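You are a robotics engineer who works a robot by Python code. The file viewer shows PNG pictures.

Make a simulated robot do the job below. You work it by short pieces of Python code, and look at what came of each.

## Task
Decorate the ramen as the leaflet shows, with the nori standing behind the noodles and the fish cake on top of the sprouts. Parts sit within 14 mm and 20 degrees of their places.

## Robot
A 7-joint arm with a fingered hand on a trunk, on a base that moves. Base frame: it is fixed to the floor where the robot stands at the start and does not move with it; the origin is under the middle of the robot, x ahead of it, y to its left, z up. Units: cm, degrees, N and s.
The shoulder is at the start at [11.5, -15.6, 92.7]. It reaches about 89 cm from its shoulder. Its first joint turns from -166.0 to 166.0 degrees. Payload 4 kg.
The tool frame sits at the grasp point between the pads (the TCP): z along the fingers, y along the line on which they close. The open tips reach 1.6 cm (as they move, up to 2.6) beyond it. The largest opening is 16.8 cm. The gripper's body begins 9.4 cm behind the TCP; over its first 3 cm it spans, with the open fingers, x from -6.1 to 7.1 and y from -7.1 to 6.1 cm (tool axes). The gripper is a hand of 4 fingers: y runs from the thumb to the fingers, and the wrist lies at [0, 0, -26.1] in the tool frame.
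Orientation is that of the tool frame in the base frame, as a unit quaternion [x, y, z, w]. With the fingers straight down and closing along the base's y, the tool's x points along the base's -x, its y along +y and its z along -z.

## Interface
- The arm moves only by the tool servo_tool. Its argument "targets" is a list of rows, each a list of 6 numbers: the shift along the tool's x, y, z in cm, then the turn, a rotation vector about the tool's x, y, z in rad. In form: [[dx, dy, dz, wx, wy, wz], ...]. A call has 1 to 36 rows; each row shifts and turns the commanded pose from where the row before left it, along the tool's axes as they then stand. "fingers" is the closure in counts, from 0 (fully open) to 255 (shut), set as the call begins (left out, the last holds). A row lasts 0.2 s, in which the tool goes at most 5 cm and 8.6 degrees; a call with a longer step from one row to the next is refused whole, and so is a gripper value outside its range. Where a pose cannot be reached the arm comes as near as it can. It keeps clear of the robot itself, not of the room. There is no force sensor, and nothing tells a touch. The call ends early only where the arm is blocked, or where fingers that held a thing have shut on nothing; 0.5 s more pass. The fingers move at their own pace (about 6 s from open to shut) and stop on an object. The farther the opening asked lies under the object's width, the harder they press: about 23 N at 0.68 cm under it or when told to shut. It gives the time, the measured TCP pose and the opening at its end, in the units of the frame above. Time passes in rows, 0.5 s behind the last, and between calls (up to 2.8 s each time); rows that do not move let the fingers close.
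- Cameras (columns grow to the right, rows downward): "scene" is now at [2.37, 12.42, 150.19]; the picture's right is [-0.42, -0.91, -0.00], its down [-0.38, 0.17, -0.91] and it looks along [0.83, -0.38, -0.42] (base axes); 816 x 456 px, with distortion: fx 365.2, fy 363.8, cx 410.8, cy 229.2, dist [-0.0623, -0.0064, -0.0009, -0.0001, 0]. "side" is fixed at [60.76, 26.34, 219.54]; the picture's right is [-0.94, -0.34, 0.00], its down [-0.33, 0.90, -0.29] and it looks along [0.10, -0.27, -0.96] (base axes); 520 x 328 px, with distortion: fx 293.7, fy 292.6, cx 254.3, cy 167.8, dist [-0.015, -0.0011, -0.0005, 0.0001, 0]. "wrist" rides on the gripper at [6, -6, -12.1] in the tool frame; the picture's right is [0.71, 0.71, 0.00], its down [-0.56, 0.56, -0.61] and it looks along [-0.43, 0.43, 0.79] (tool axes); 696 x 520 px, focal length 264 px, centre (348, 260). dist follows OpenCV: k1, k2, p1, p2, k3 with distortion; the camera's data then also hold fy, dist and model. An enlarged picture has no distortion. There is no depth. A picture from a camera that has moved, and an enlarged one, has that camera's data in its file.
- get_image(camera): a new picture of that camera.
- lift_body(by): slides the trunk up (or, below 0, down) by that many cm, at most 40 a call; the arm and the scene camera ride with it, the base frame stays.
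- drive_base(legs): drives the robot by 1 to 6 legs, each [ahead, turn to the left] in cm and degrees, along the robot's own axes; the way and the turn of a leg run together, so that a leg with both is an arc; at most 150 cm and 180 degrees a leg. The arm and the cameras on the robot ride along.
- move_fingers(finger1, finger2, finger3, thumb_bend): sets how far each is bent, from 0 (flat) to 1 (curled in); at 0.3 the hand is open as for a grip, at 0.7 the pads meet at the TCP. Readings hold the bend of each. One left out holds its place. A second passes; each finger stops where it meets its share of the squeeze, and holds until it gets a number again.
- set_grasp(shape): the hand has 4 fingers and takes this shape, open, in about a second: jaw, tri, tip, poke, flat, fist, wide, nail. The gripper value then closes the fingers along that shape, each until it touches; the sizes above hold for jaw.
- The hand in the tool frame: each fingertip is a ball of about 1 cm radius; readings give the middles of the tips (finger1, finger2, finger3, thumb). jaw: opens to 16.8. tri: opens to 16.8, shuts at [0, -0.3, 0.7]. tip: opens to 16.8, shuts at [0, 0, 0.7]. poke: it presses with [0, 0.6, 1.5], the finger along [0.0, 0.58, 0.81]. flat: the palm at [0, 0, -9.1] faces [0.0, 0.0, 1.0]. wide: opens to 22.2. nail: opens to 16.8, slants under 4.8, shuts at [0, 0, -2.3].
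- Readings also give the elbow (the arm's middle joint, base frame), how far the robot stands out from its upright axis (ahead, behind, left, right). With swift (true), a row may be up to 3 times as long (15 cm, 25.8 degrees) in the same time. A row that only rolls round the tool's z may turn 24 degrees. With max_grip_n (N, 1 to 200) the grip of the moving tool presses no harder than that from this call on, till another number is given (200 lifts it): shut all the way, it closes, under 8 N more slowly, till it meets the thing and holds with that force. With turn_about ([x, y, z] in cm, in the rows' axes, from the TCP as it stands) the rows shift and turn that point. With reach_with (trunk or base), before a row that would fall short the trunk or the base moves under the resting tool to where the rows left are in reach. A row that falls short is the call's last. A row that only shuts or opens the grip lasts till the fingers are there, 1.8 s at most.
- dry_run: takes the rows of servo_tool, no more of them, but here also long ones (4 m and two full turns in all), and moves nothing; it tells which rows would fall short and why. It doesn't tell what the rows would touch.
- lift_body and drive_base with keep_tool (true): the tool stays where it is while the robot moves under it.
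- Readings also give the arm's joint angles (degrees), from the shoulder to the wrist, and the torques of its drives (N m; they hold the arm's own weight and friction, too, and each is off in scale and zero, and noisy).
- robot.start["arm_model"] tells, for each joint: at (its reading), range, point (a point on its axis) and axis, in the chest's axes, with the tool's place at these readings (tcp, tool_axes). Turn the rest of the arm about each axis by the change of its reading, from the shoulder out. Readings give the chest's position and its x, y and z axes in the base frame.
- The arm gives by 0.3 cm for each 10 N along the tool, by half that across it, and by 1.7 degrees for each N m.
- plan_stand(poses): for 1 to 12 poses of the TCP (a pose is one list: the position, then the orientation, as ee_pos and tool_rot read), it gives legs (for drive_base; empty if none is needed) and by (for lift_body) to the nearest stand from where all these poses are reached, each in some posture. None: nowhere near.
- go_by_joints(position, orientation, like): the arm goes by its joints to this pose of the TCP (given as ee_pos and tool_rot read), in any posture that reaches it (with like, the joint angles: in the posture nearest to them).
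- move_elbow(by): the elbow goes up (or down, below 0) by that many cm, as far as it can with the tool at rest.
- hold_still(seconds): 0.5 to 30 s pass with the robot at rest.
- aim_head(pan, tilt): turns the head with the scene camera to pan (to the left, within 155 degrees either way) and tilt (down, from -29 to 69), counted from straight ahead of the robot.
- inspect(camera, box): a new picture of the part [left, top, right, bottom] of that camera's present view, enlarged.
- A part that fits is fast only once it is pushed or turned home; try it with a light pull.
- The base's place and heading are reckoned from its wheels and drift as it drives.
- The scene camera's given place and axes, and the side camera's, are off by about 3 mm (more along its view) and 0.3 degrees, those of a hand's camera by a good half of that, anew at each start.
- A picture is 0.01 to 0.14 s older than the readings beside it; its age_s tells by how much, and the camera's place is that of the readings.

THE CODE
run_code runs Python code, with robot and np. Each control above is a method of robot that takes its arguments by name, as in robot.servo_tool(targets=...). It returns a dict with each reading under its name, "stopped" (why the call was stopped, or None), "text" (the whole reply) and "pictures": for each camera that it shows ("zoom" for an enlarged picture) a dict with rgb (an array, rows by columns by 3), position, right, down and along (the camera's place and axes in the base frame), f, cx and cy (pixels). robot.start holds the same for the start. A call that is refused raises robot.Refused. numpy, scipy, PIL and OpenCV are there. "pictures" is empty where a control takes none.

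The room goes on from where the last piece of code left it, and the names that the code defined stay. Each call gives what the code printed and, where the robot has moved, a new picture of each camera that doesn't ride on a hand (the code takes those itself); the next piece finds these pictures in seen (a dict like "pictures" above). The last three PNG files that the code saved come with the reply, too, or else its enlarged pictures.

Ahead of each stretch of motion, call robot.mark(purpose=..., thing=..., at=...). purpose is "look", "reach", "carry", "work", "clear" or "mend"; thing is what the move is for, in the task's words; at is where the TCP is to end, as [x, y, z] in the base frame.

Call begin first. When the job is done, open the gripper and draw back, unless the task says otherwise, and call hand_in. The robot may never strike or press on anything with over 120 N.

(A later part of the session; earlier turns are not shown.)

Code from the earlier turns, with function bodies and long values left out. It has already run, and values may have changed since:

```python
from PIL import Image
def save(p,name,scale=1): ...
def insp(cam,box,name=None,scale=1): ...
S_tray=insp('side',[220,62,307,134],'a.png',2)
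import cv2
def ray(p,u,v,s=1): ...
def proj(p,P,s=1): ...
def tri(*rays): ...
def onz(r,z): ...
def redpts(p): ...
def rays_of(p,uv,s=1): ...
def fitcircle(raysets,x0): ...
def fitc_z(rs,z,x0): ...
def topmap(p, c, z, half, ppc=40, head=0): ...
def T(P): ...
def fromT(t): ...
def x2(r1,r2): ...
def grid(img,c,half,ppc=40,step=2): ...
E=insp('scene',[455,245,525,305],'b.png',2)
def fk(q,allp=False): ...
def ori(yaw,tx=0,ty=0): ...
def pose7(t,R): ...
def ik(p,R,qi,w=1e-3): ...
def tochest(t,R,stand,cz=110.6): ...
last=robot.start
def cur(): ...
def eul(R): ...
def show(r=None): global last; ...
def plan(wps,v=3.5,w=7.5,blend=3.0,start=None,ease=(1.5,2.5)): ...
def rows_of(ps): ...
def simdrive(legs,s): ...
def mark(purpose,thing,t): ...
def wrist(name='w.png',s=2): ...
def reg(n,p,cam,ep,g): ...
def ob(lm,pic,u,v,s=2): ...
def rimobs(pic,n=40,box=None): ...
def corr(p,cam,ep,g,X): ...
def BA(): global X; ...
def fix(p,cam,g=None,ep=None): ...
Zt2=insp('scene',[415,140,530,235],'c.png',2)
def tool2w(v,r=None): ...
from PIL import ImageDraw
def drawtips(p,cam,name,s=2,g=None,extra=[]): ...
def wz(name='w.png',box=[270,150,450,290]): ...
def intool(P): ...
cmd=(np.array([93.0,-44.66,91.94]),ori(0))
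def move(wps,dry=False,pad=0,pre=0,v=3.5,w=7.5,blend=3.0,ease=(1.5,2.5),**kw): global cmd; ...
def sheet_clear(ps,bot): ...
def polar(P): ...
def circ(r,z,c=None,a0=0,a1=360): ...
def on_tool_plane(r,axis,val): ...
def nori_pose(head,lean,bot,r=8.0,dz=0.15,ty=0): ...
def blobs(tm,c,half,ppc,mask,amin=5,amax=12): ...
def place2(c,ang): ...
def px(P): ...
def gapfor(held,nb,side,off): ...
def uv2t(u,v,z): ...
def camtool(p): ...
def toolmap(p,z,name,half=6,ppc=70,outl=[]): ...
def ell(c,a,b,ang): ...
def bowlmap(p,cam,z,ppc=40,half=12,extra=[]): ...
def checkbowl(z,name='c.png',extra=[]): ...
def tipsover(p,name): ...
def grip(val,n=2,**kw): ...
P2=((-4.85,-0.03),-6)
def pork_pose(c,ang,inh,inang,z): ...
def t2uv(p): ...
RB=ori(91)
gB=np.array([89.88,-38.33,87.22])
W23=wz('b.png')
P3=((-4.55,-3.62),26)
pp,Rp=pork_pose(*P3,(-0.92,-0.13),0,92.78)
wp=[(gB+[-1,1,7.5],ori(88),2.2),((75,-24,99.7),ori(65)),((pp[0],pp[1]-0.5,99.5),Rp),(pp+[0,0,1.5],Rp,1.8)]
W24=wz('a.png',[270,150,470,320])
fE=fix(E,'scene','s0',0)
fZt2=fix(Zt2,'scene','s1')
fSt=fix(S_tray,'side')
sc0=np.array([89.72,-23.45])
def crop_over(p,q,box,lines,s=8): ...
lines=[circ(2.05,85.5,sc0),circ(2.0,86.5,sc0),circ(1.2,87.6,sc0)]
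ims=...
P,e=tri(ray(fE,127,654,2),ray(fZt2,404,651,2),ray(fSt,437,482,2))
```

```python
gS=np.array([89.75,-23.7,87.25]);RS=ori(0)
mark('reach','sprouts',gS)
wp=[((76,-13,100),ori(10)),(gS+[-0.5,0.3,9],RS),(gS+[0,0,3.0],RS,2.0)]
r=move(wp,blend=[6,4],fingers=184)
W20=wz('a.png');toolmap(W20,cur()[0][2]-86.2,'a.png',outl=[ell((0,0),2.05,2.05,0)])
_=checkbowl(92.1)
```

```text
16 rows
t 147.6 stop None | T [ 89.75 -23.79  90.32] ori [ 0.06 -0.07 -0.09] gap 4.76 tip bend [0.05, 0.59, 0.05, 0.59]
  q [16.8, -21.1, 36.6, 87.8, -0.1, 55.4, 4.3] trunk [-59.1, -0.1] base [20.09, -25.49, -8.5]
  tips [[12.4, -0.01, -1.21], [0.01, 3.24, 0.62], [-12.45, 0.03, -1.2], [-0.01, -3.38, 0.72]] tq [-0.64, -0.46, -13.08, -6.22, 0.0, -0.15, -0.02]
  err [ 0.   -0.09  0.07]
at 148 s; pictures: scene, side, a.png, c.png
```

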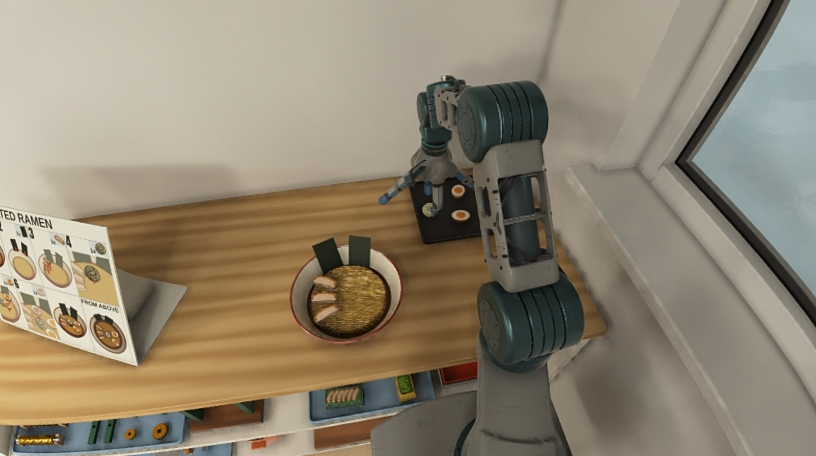

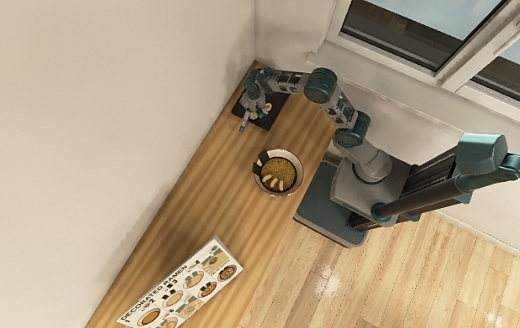

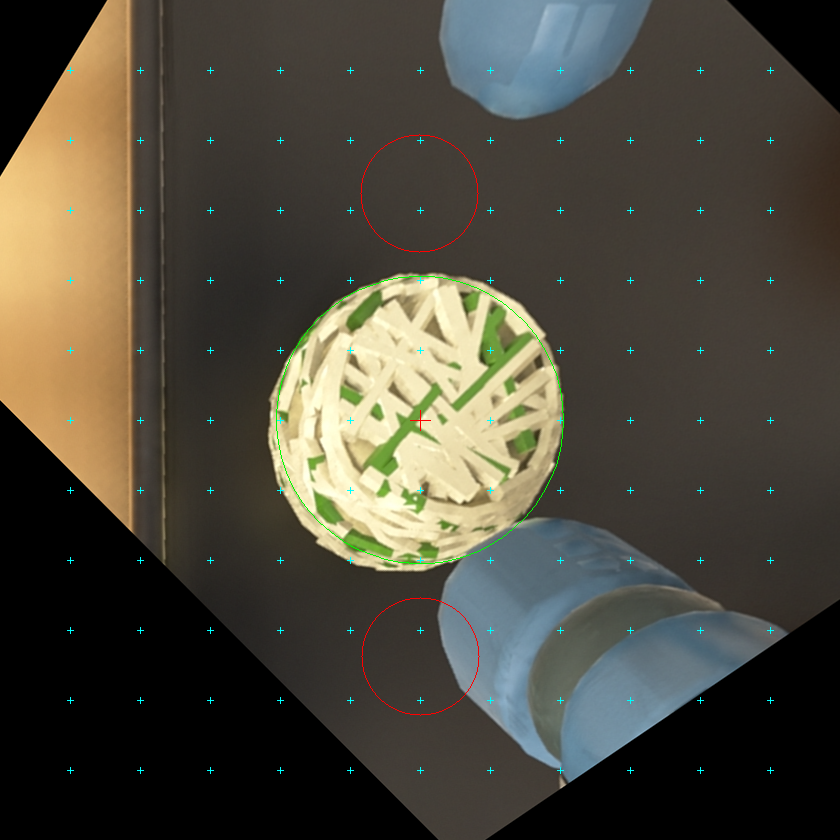

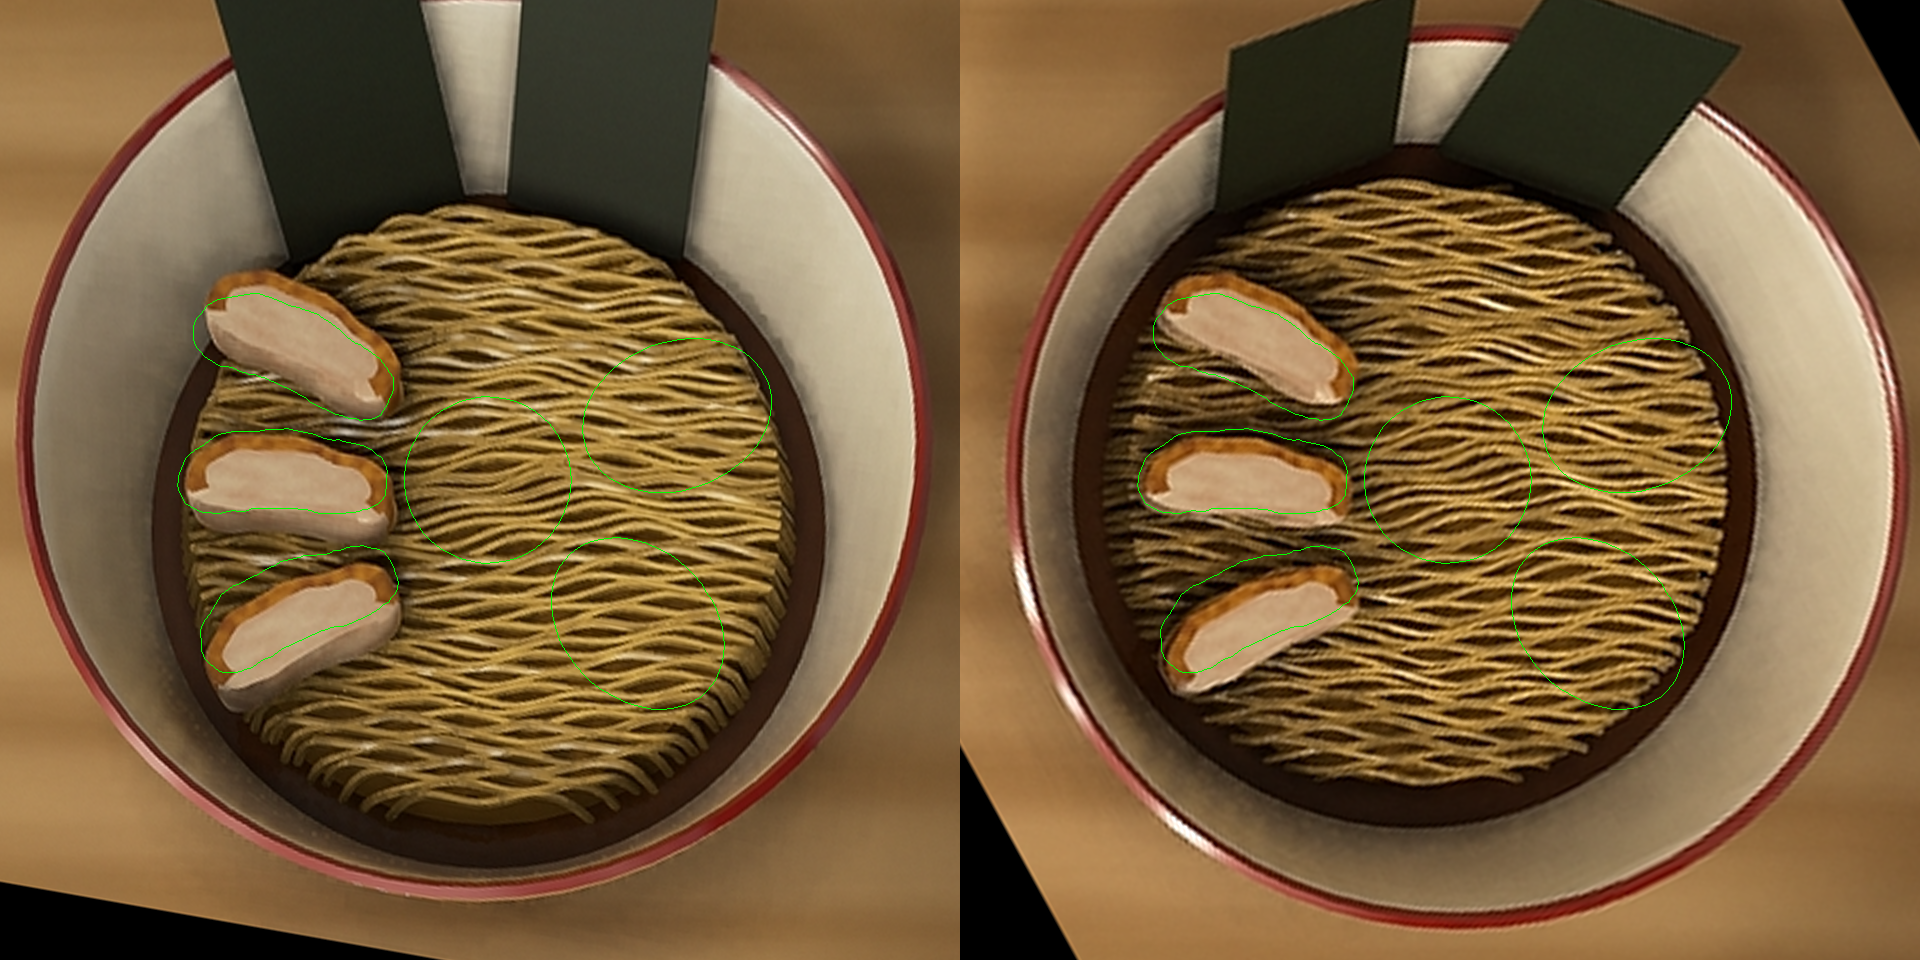

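```python
r=move([(gS,RS)],v=0.9)
r=grip(213,1)
r=robot.move_fingers(finger1=0.0,finger3=0.0);show(r)
mark('carry','sprouts',uv2t(0.2,0,92.85))
r=move([(gS+[0,0,1.8],RS)],v=0.6)
W23=wz('b.png');toolmap(W23,1.1,'c.png',outl=[ell((0,0),2.05,2.05,0)]);Z23=insp('scene',[385,165,475,235],'a.png',2)
```

```text
5 rows
t 149.0 stop None | T [ 89.74 -23.79  87.24] ori [ 0.06 -0.07 -0.09] gap 4.76 tip bend [0.05, 0.59, 0.05, 0.59]
  q [16.8, -21.1, 40.0, 88.9, -0.1, 51.0, 4.3] trunk [-59.1, -0.1] base [20.09, -25.49, -8.5]
  tips [[12.4, -0.01, -1.21], [0.01, 3.24, 0.62], [-12.45, 0.03, -1.2], [-0.01, -3.38, 0.72]] tq [-0.22, -0.55, -13.97, -5.43, -0.01, -0.04, -0.07]
  err [-0.01 -0.09 -0.01]
t 150.1 stop None | T [ 89.74 -23.79  87.23] ori [ 0.06 -0.24 -0.1 ] gap 3.66 tip bend [0.12, 0.63, 0.12, 0.61]
  q [16.8, -21.1, 40.0, 88.9, -0.1, 50.9, 4.3] trunk [-59.1, -0.1] base [20.09, -25.49, -8.5]
  tips [[11.56, -0.03, -0.56], [0.06, 2.63, 0.55], [-11.59, 0.0, -0.56], [-0.04, -2.83, 0.58]] tq [-0.13, -0.4, -13.96, -5.57, -0.02, -0.11, -0.07]
t 151.1 stop None | T [ 89.74 -23.79  87.24] ori [ 0.06 -0.24 -0.1 ] gap 10.51 fingers bend [0.11, 0.62, 0.11, 0.61]
  q [16.8, -21.1, 40.0, 88.9, -0.1, 50.9, 4.3] trunk [-59.1, -0.1] base [20.09, -25.49, -8.5]
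  tips [[11.56, -0.03, -0.56], [0.06, 2.63, 0.55], [-11.59, 0.0, -0.56], [-0.04, -2.83, 0.58]] tq [-0.08, -0.41, -14.0, -5.71, 0.01, -0.04, -0.08]
5 rows
t 152.4 stop None | T [ 89.73 -23.81  89.05] ori [ 0.06 -0.24 -0.1 ] gap 10.52 fingers bend [0.11, 0.62, 0.11, 0.61]
  q [16.6, -20.9, 37.9, 88.4, -0.1, 53.5, 4.3] trunk [-59.1, -0.1] base [20.09, -25.49, -8.5]
  tips [[11.56, -0.03, -0.56], [0.06, 2.63, 0.55], [-11.59, 0.0, -0.56], [-0.04, -2.83, 0.58]] tq [-0.39, -0.23, -13.63, -6.09, -0.05, 0.04, -0.07]
  err [-0.02 -0.11  0.  ]
6.43 times; it has an f, cx and cy of its own (453, 816, 3)
at 152 s; pictures: scene, side, b.png, c.png, a.png
```

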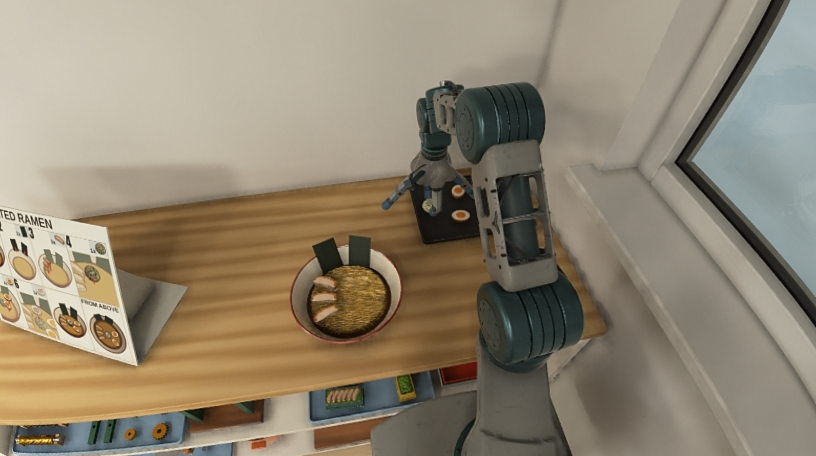

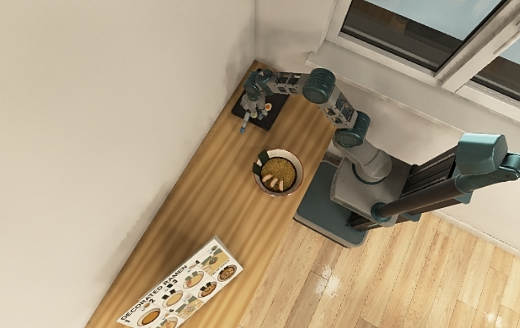

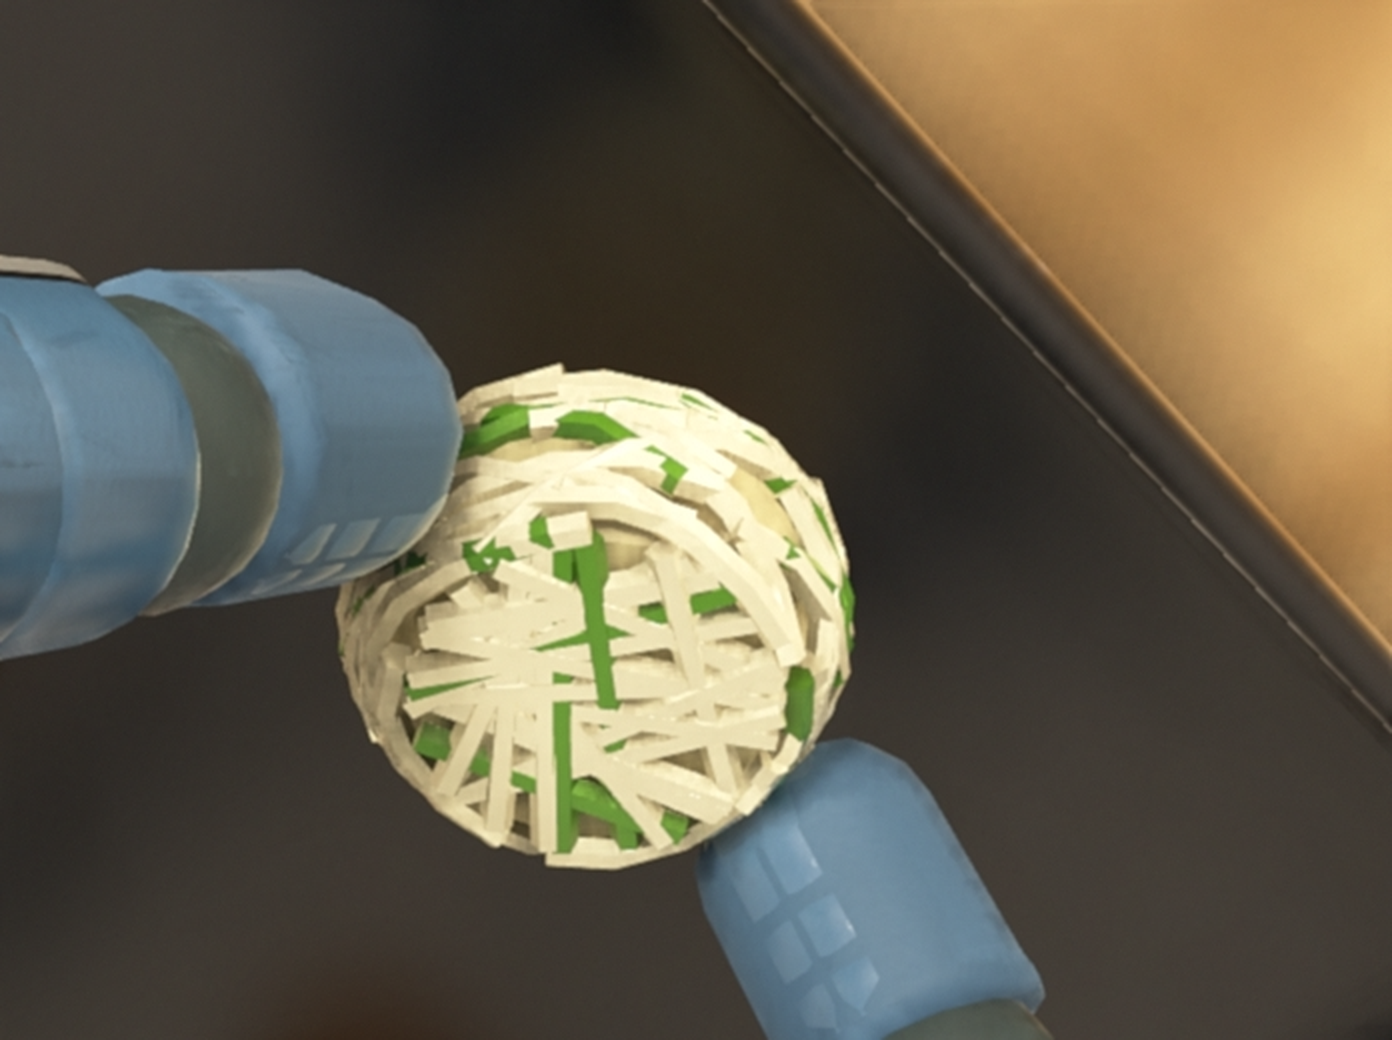

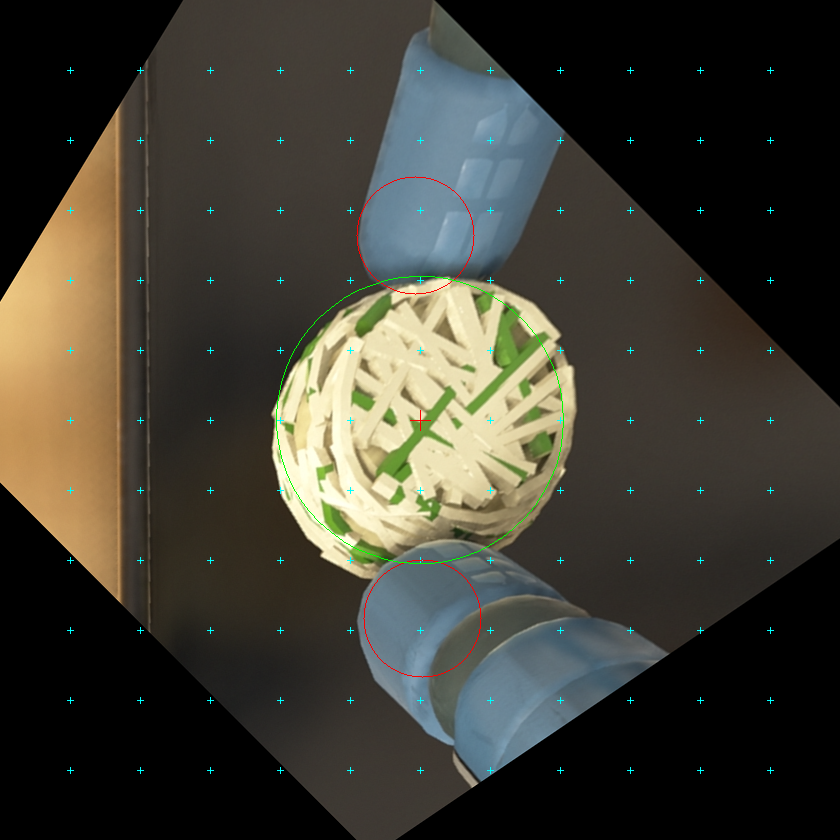

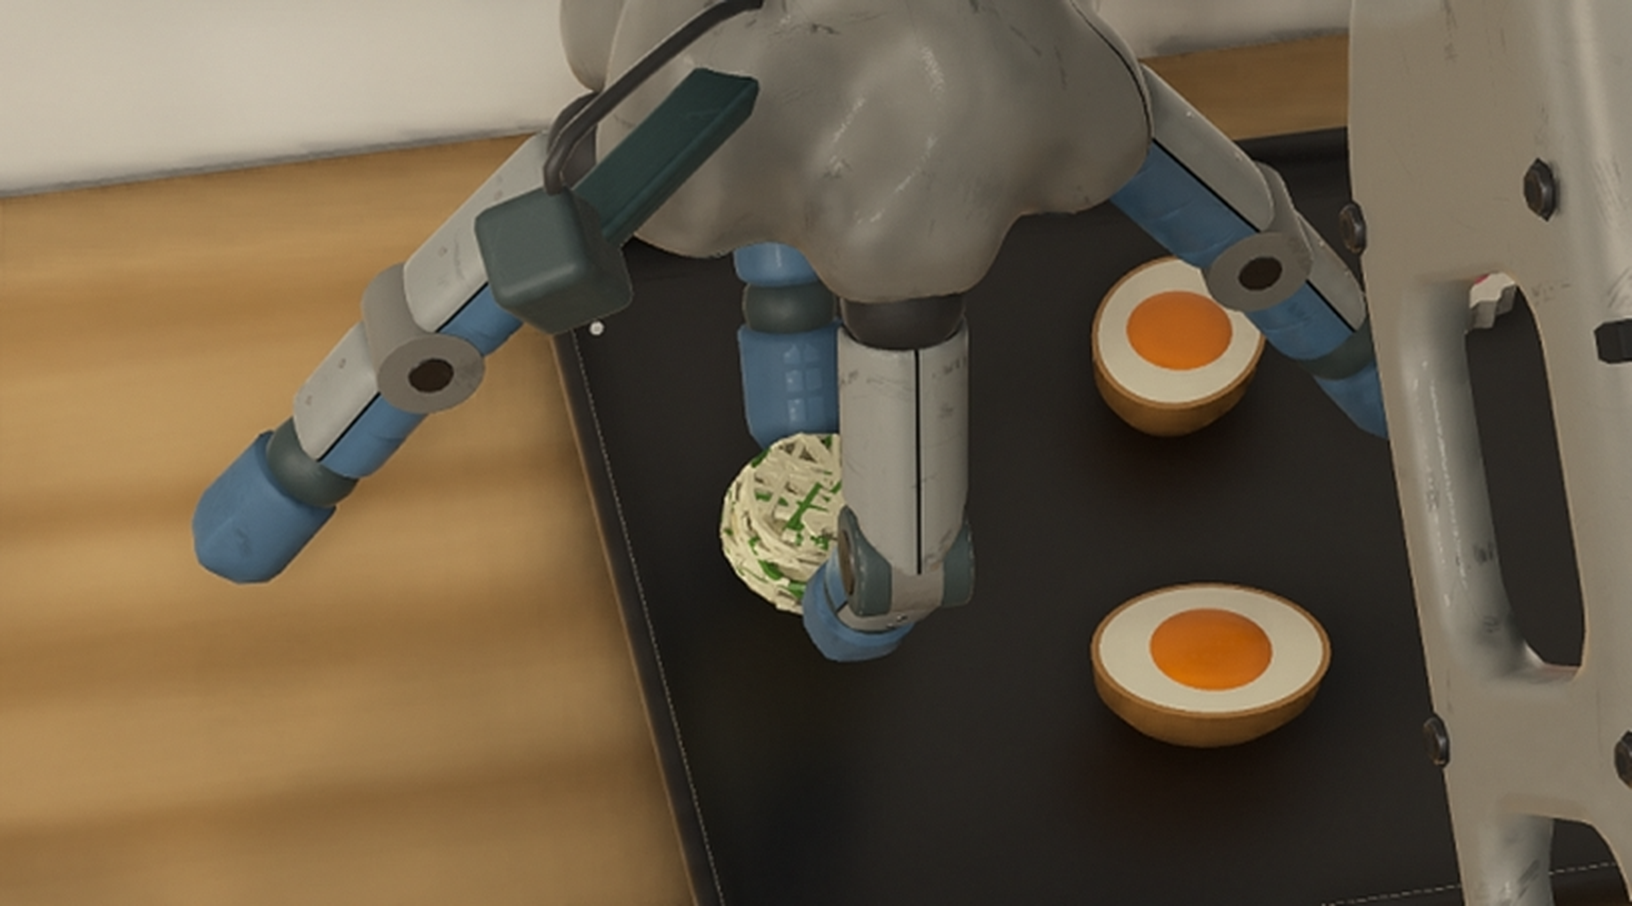

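```python
print(cmd)
r=robot.get_image(camera='wrist')
print(r['text'][:2500])
from PIL import Image
Image.fromarray(r['pictures']['wrist']['rgb']).save('w_now.png')
```

```text
(array([ 89.75, -23.7 ,  89.05]), array([[ 0.,  1.,  0.],
       [ 1.,  0.,  0.],
       [ 0.,  0., -1.]]))
taken
at 152 s; pictures: w_now.png
```

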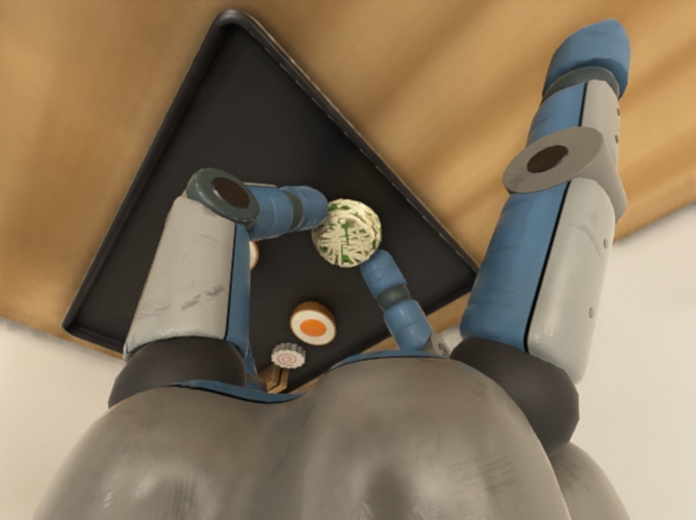

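```python
show()
print(last['text'])
r=robot.move_fingers(finger1=0.0);show(r);print(r['text'][:600])
```

```text
t 152.4 stop None | T [ 89.73 -23.81  89.05] ori [ 0.06 -0.24 -0.1 ] gap 10.52 fingers bend [0.11, 0.62, 0.11, 0.61]
  q [16.6, -20.9, 37.9, 88.4, -0.1, 53.5, 4.3] trunk [-59.1, -0.1] base [20.09, -25.49, -8.5]
  tips [[11.56, -0.03, -0.56], [0.06, 2.63, 0.55], [-11.59, 0.0, -0.56], [-0.04, -2.83, 0.58]] tq [-0.39, -0.23, -13.63, -6.09, -0.05, 0.04, -0.07]
time_s: 152.4
ee_pos: [85.23, -36.81, 89.05]
tool_rot: [0.757, 0.653, 0.002, 0.001]
finger_gap: 10.52
shape: fingers
bend: [0.11, 0.62, 0.11, 0.61]
fingertips: [[11.56, -0.03, -0.56], [0.06, 2.63, 0.55], [-11.59, 0.0, -0.56], [-0.04, -2.83, 0.58]]
joint angles: [16.6, -20.9, 37.9, 88.4, -0.1, 53.5, 4.3]
joint torques: [-0.39, -0.23, -13.63, -6.09, -0.05, 0.04, -0.07]
elbow: [60.03, -35.06, 129.5]
joints allow a turn about the tool's z of: [180.0, -180.0]
trunk travel left (down, up): [-59.1, -0.1]
robot x, y, heading: [20.09, -25.49, -8.5]
stands out: [73.5, 26.0, 26.7, 26.7]
chest position: [20.13, -25.53, 110.75]
chest axes: [[0.9888, -0.149, -0.0001], [0.149, 0.9888, 0.0], [0.0001, 0.0, 1.0]]
head pan, tilt: [-9.9, 50.0]
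t 153.3 stop None | T [ 89.72 -23.8   89.04] ori [ 0.06 -0.24 -0.1 ] gap 10.82 fingers bend [0.1, 0.62, 0.1, 0.61]
  q [16.6, -20.9, 37.9, 88.4, -0.1, 53.5, 4.3] trunk [-59.1, -0.1] base [20.09, -25.49, -8.5]
  tips [[11.91, -0.01, -0.88], [0.06, 2.63, 0.55], [-11.92, -0.01, -0.83], [-0.04, -2.83, 0.58]] tq [-0.08, -0.36, -13.64, -5.79, -0.02, -0.04, -0.06]
time_s: 153.3
ee_pos: [85.22, -36.8, 89.04]
tool_rot: [0.757, 0.653, 0.002, 0.001]
finger_gap: 10.82
shape: fingers
bend: [0.1, 0.62, 0.1, 0.61]
fingertips: [[11.91, -0.01, -0.88], [0.06, 2.63, 0.55], [-11.92, -0.01, -0.83], [-0.04, -2.83, 0.58]]
joint angles: [16.6, -20.9, 37.9, 88.4, -0.1, 53.5, 4.3]
joint torques: [-0.08, -0.36, -13.64, -5.79, -0.02, -0.04, -0.06]
elbow: [60.1, -34.95, 129.05]
trunk travel left (down, up): [-59.1, -0.1]
robot x, y, heading: [20.09, -25.49, -8.5]
stands out: [73.5, 26.0, 26.7, 26.7]
chest position: [20.13, -25.53, 110.75]
chest axes: [[0.9888, -0.1491, -0.00
at 153 s; pictures: scene, side
```

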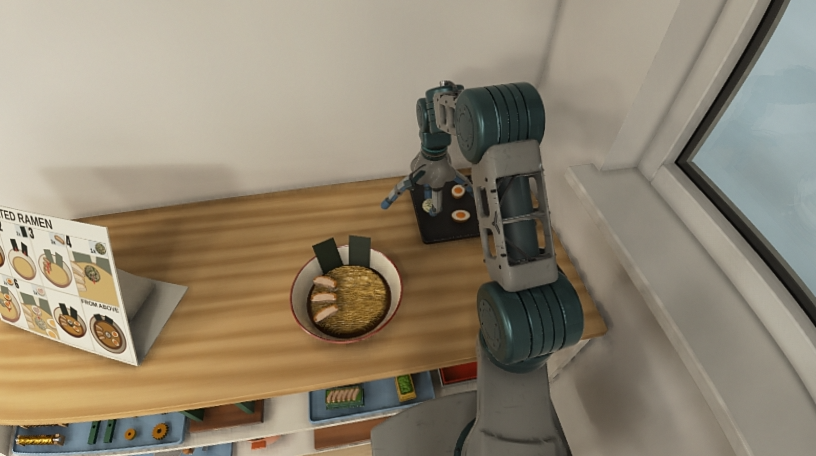

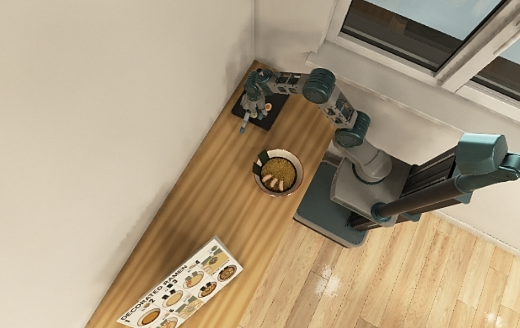

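```python
PS=uv2t(0.0,0.1,92.85)
mark('carry','sprouts',PS)
R0=ori(0)
wps=[(np.array([88.5,-22.7,99.7]),R0),(uv2t(0.6,0.8,99.7),R0),(uv2t(0.0,0.1,95.6),R0,2.0)]
move(wps,dry=True)
r=move(wps)
W=wz('w.png');toolmap(W,0.0,'tm.png')
a=insp('scene',[260,190,440,350],'s.png')
```

```text
16 rows
every row is in reach
fingertips at the last pose, as now bent (base frame): [[65.6, 1.0, 96.4], [66.4, -11.2, 94.9], [62.0, -22.6, 96.5], [61.0, -10.4, 94.9]]
16 rows
t 156.9 stop None | T [64.74 -1.26 95.46] ori [ 0.06  0.   -0.  ] gap 10.88 fingers bend [0.09, 0.62, 0.09, 0.61]
  q [-3.8, -43.6, -1.9, 131.3, 0.0, 50.6, 47.4] trunk [-59.1, -0.1] base [20.09, -25.49, -8.5]
  tips [[12.03, -0.02, -0.85], [0.06, 2.63, 0.55], [-12.0, 0.01, -0.78], [-0.04, -2.83, 0.58]] tq [-0.29, -0.57, -6.26, -5.5, -0.11, -0.13, -0.07]
  err [ 0.02 -0.03 -0.14]
2.77 times; it has an f, cx and cy of its own (453, 816, 3)
at 157 s; pictures: scene, side, w.png, tm.png, s.png
```

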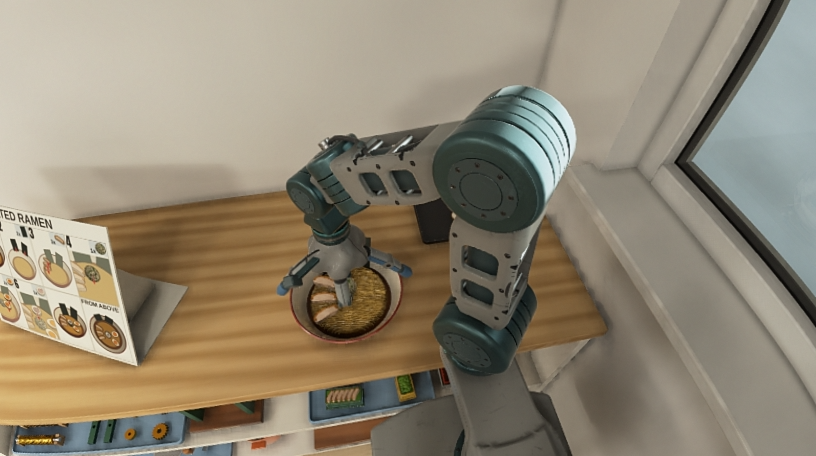

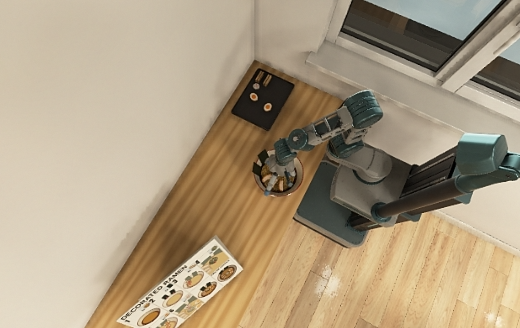

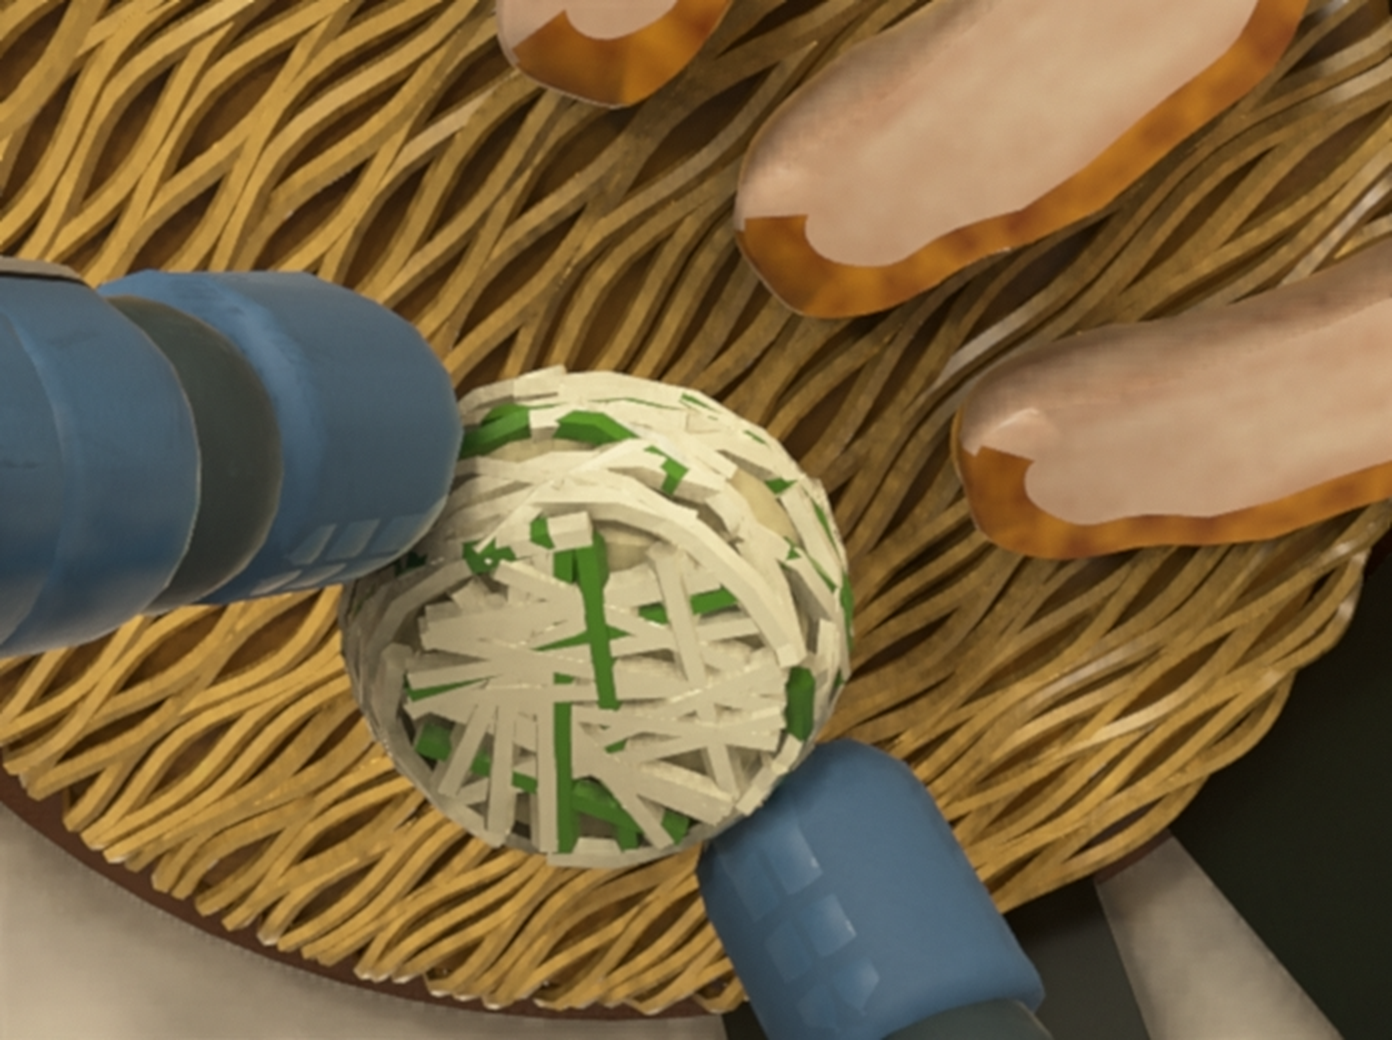

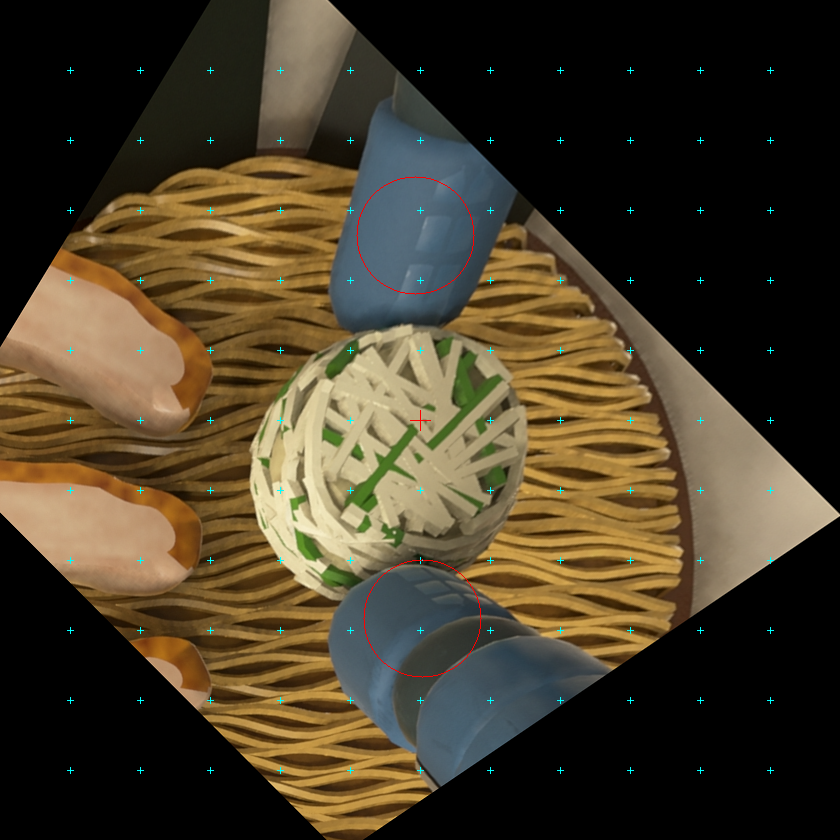

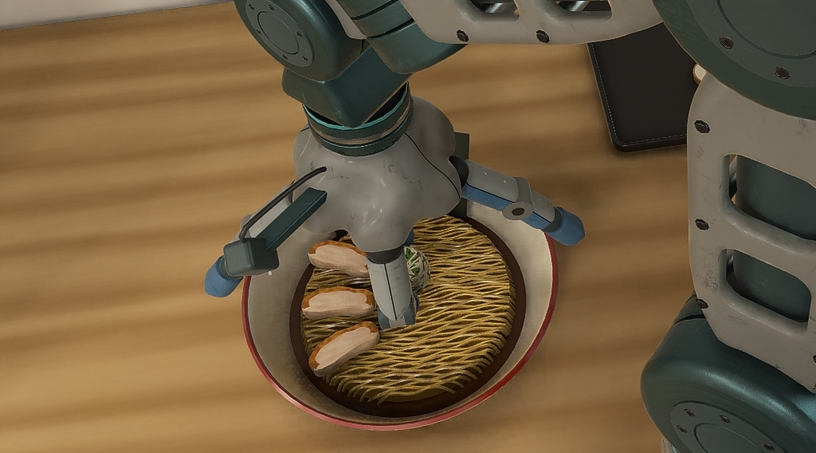

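```python
r=robot.move_fingers(finger1=0.0,finger3=0.0);show(r)
```

```text
t 157.8 stop None | T [64.76 -1.26 95.47] ori [ 0.06  0.   -0.  ] gap 11.51 fingers bend [0.03, 0.62, 0.03, 0.61]
  q [-3.7, -43.6, -2.0, 131.3, -0.1, 50.7, 47.3] trunk [-59.1, -0.1] base [20.09, -25.49, -8.5]
  tips [[12.47, 0.02, -1.41], [0.06, 2.63, 0.55], [-12.48, -0.02, -1.44], [-0.04, -2.83, 0.58]] tq [-0.14, -0.36, -6.11, -5.64, -0.01, -0.05, -0.06]
at 158 s; pictures: scene, side
```

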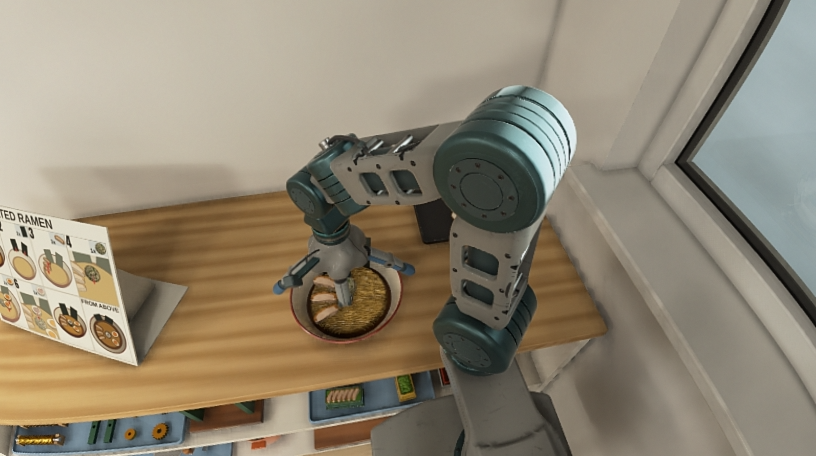

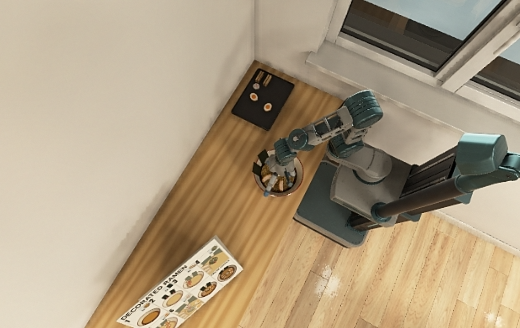

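```python
Wf=robot.get_image(camera='wrist')['pictures']['wrist']
im=np.ascontiguousarray(cv2.resize(Wf['rgb'],None,fx=2,fy=2,interpolation=cv2.INTER_CUBIC))
ang=np.linspace(0,2*np.pi,120)
P=np.array([fromT(uv2t(11.0*np.cos(a_),11.0*np.sin(a_),93.67)) for a_ in ang])
uvp=proj(Wf,P)
for p_ in uvp: cv2.circle(im,(int(p_[0]*2+.5),int(p_[1]*2+.5)),2,(0,255,0),-1)
Image.fromarray(im).save('w.png')
```

```text
at 158 s; pictures: w.png
```

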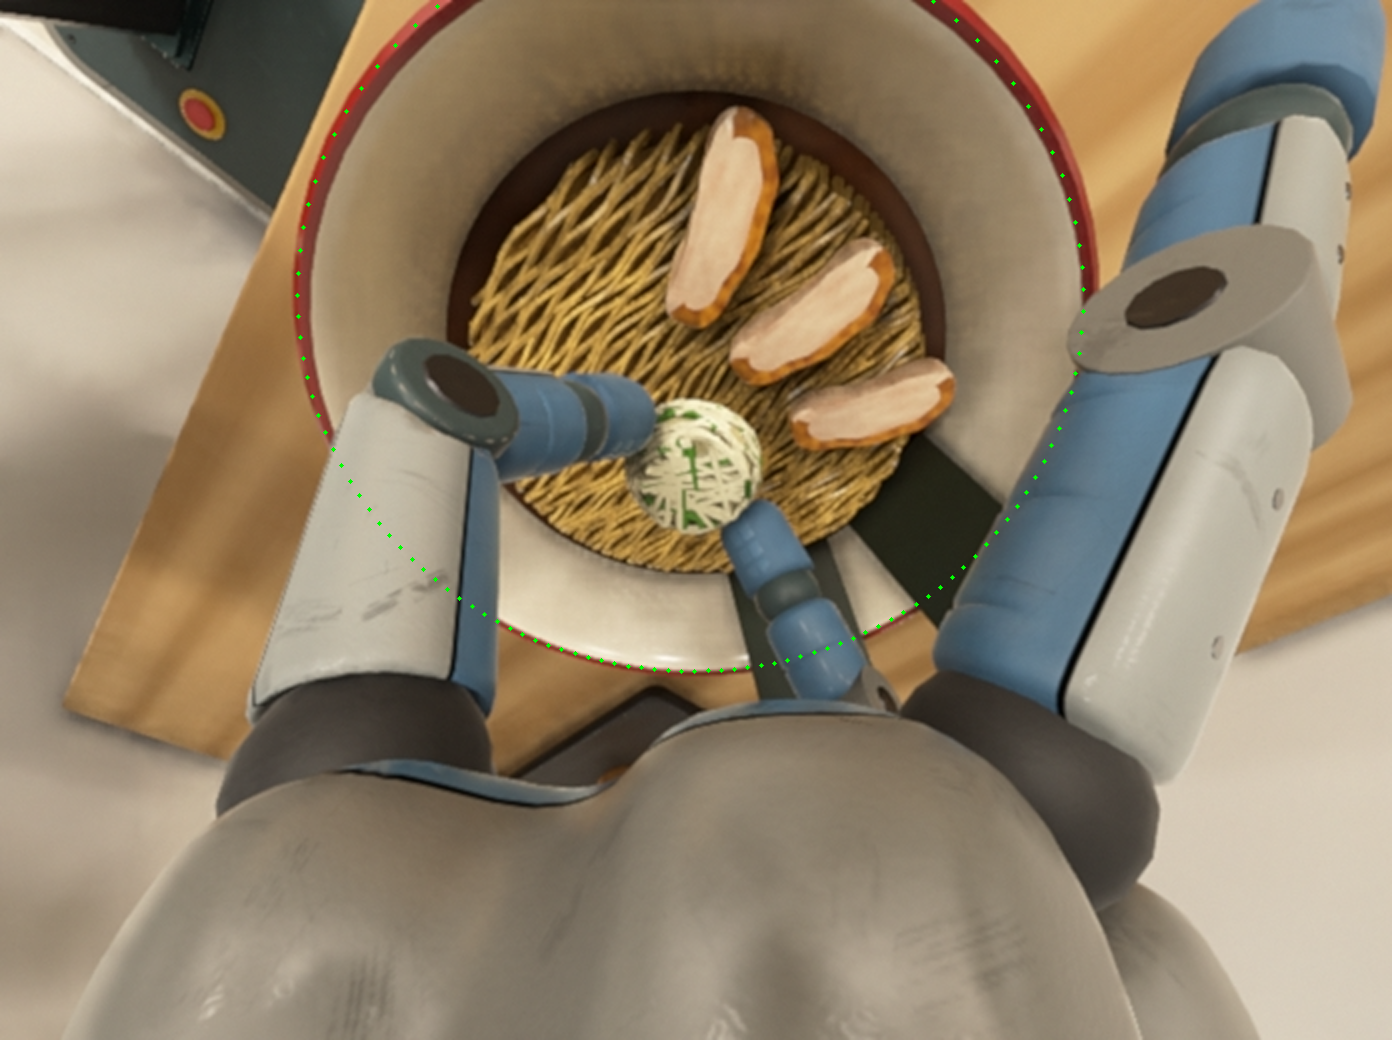

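```python
PS=uv2t(0.0,0.05,92.92)
mark('carry','sprouts',PS)
r=move([(PS,R0)],v=0.6)
W=wz('w.png');toolmap(W,0.0,None)
Wf=wrist('wf.png',2)
a=insp('scene',[260,210,440,350],'s.png',2)
```

```text
6 rows
t 159.3 stop None | T [64.58 -1.23 92.91] ori [ 0.06  0.   -0.  ] gap 11.54 fingers bend [0.01, 0.62, 0.01, 0.61]
  q [-4.0, -43.4, 1.7, 133.6, -0.1, 44.7, 47.4] trunk [-59.1, -0.1] base [20.09, -25.49, -8.5]
  tips [[12.6, 0.01, -1.5], [0.06, 2.63, 0.55], [-12.65, -0.07, -1.45], [-0.04, -2.83, 0.58]] tq [-0.15, -0.54, -6.77, -4.9, -0.03, -0.1, -0.05]
  err [-0.09  0.   -0.01]
3.16 times; it has an f, cx and cy of its own (453, 816, 3)
at 159 s; pictures: scene, side, w.png, wf.png, s.png
```

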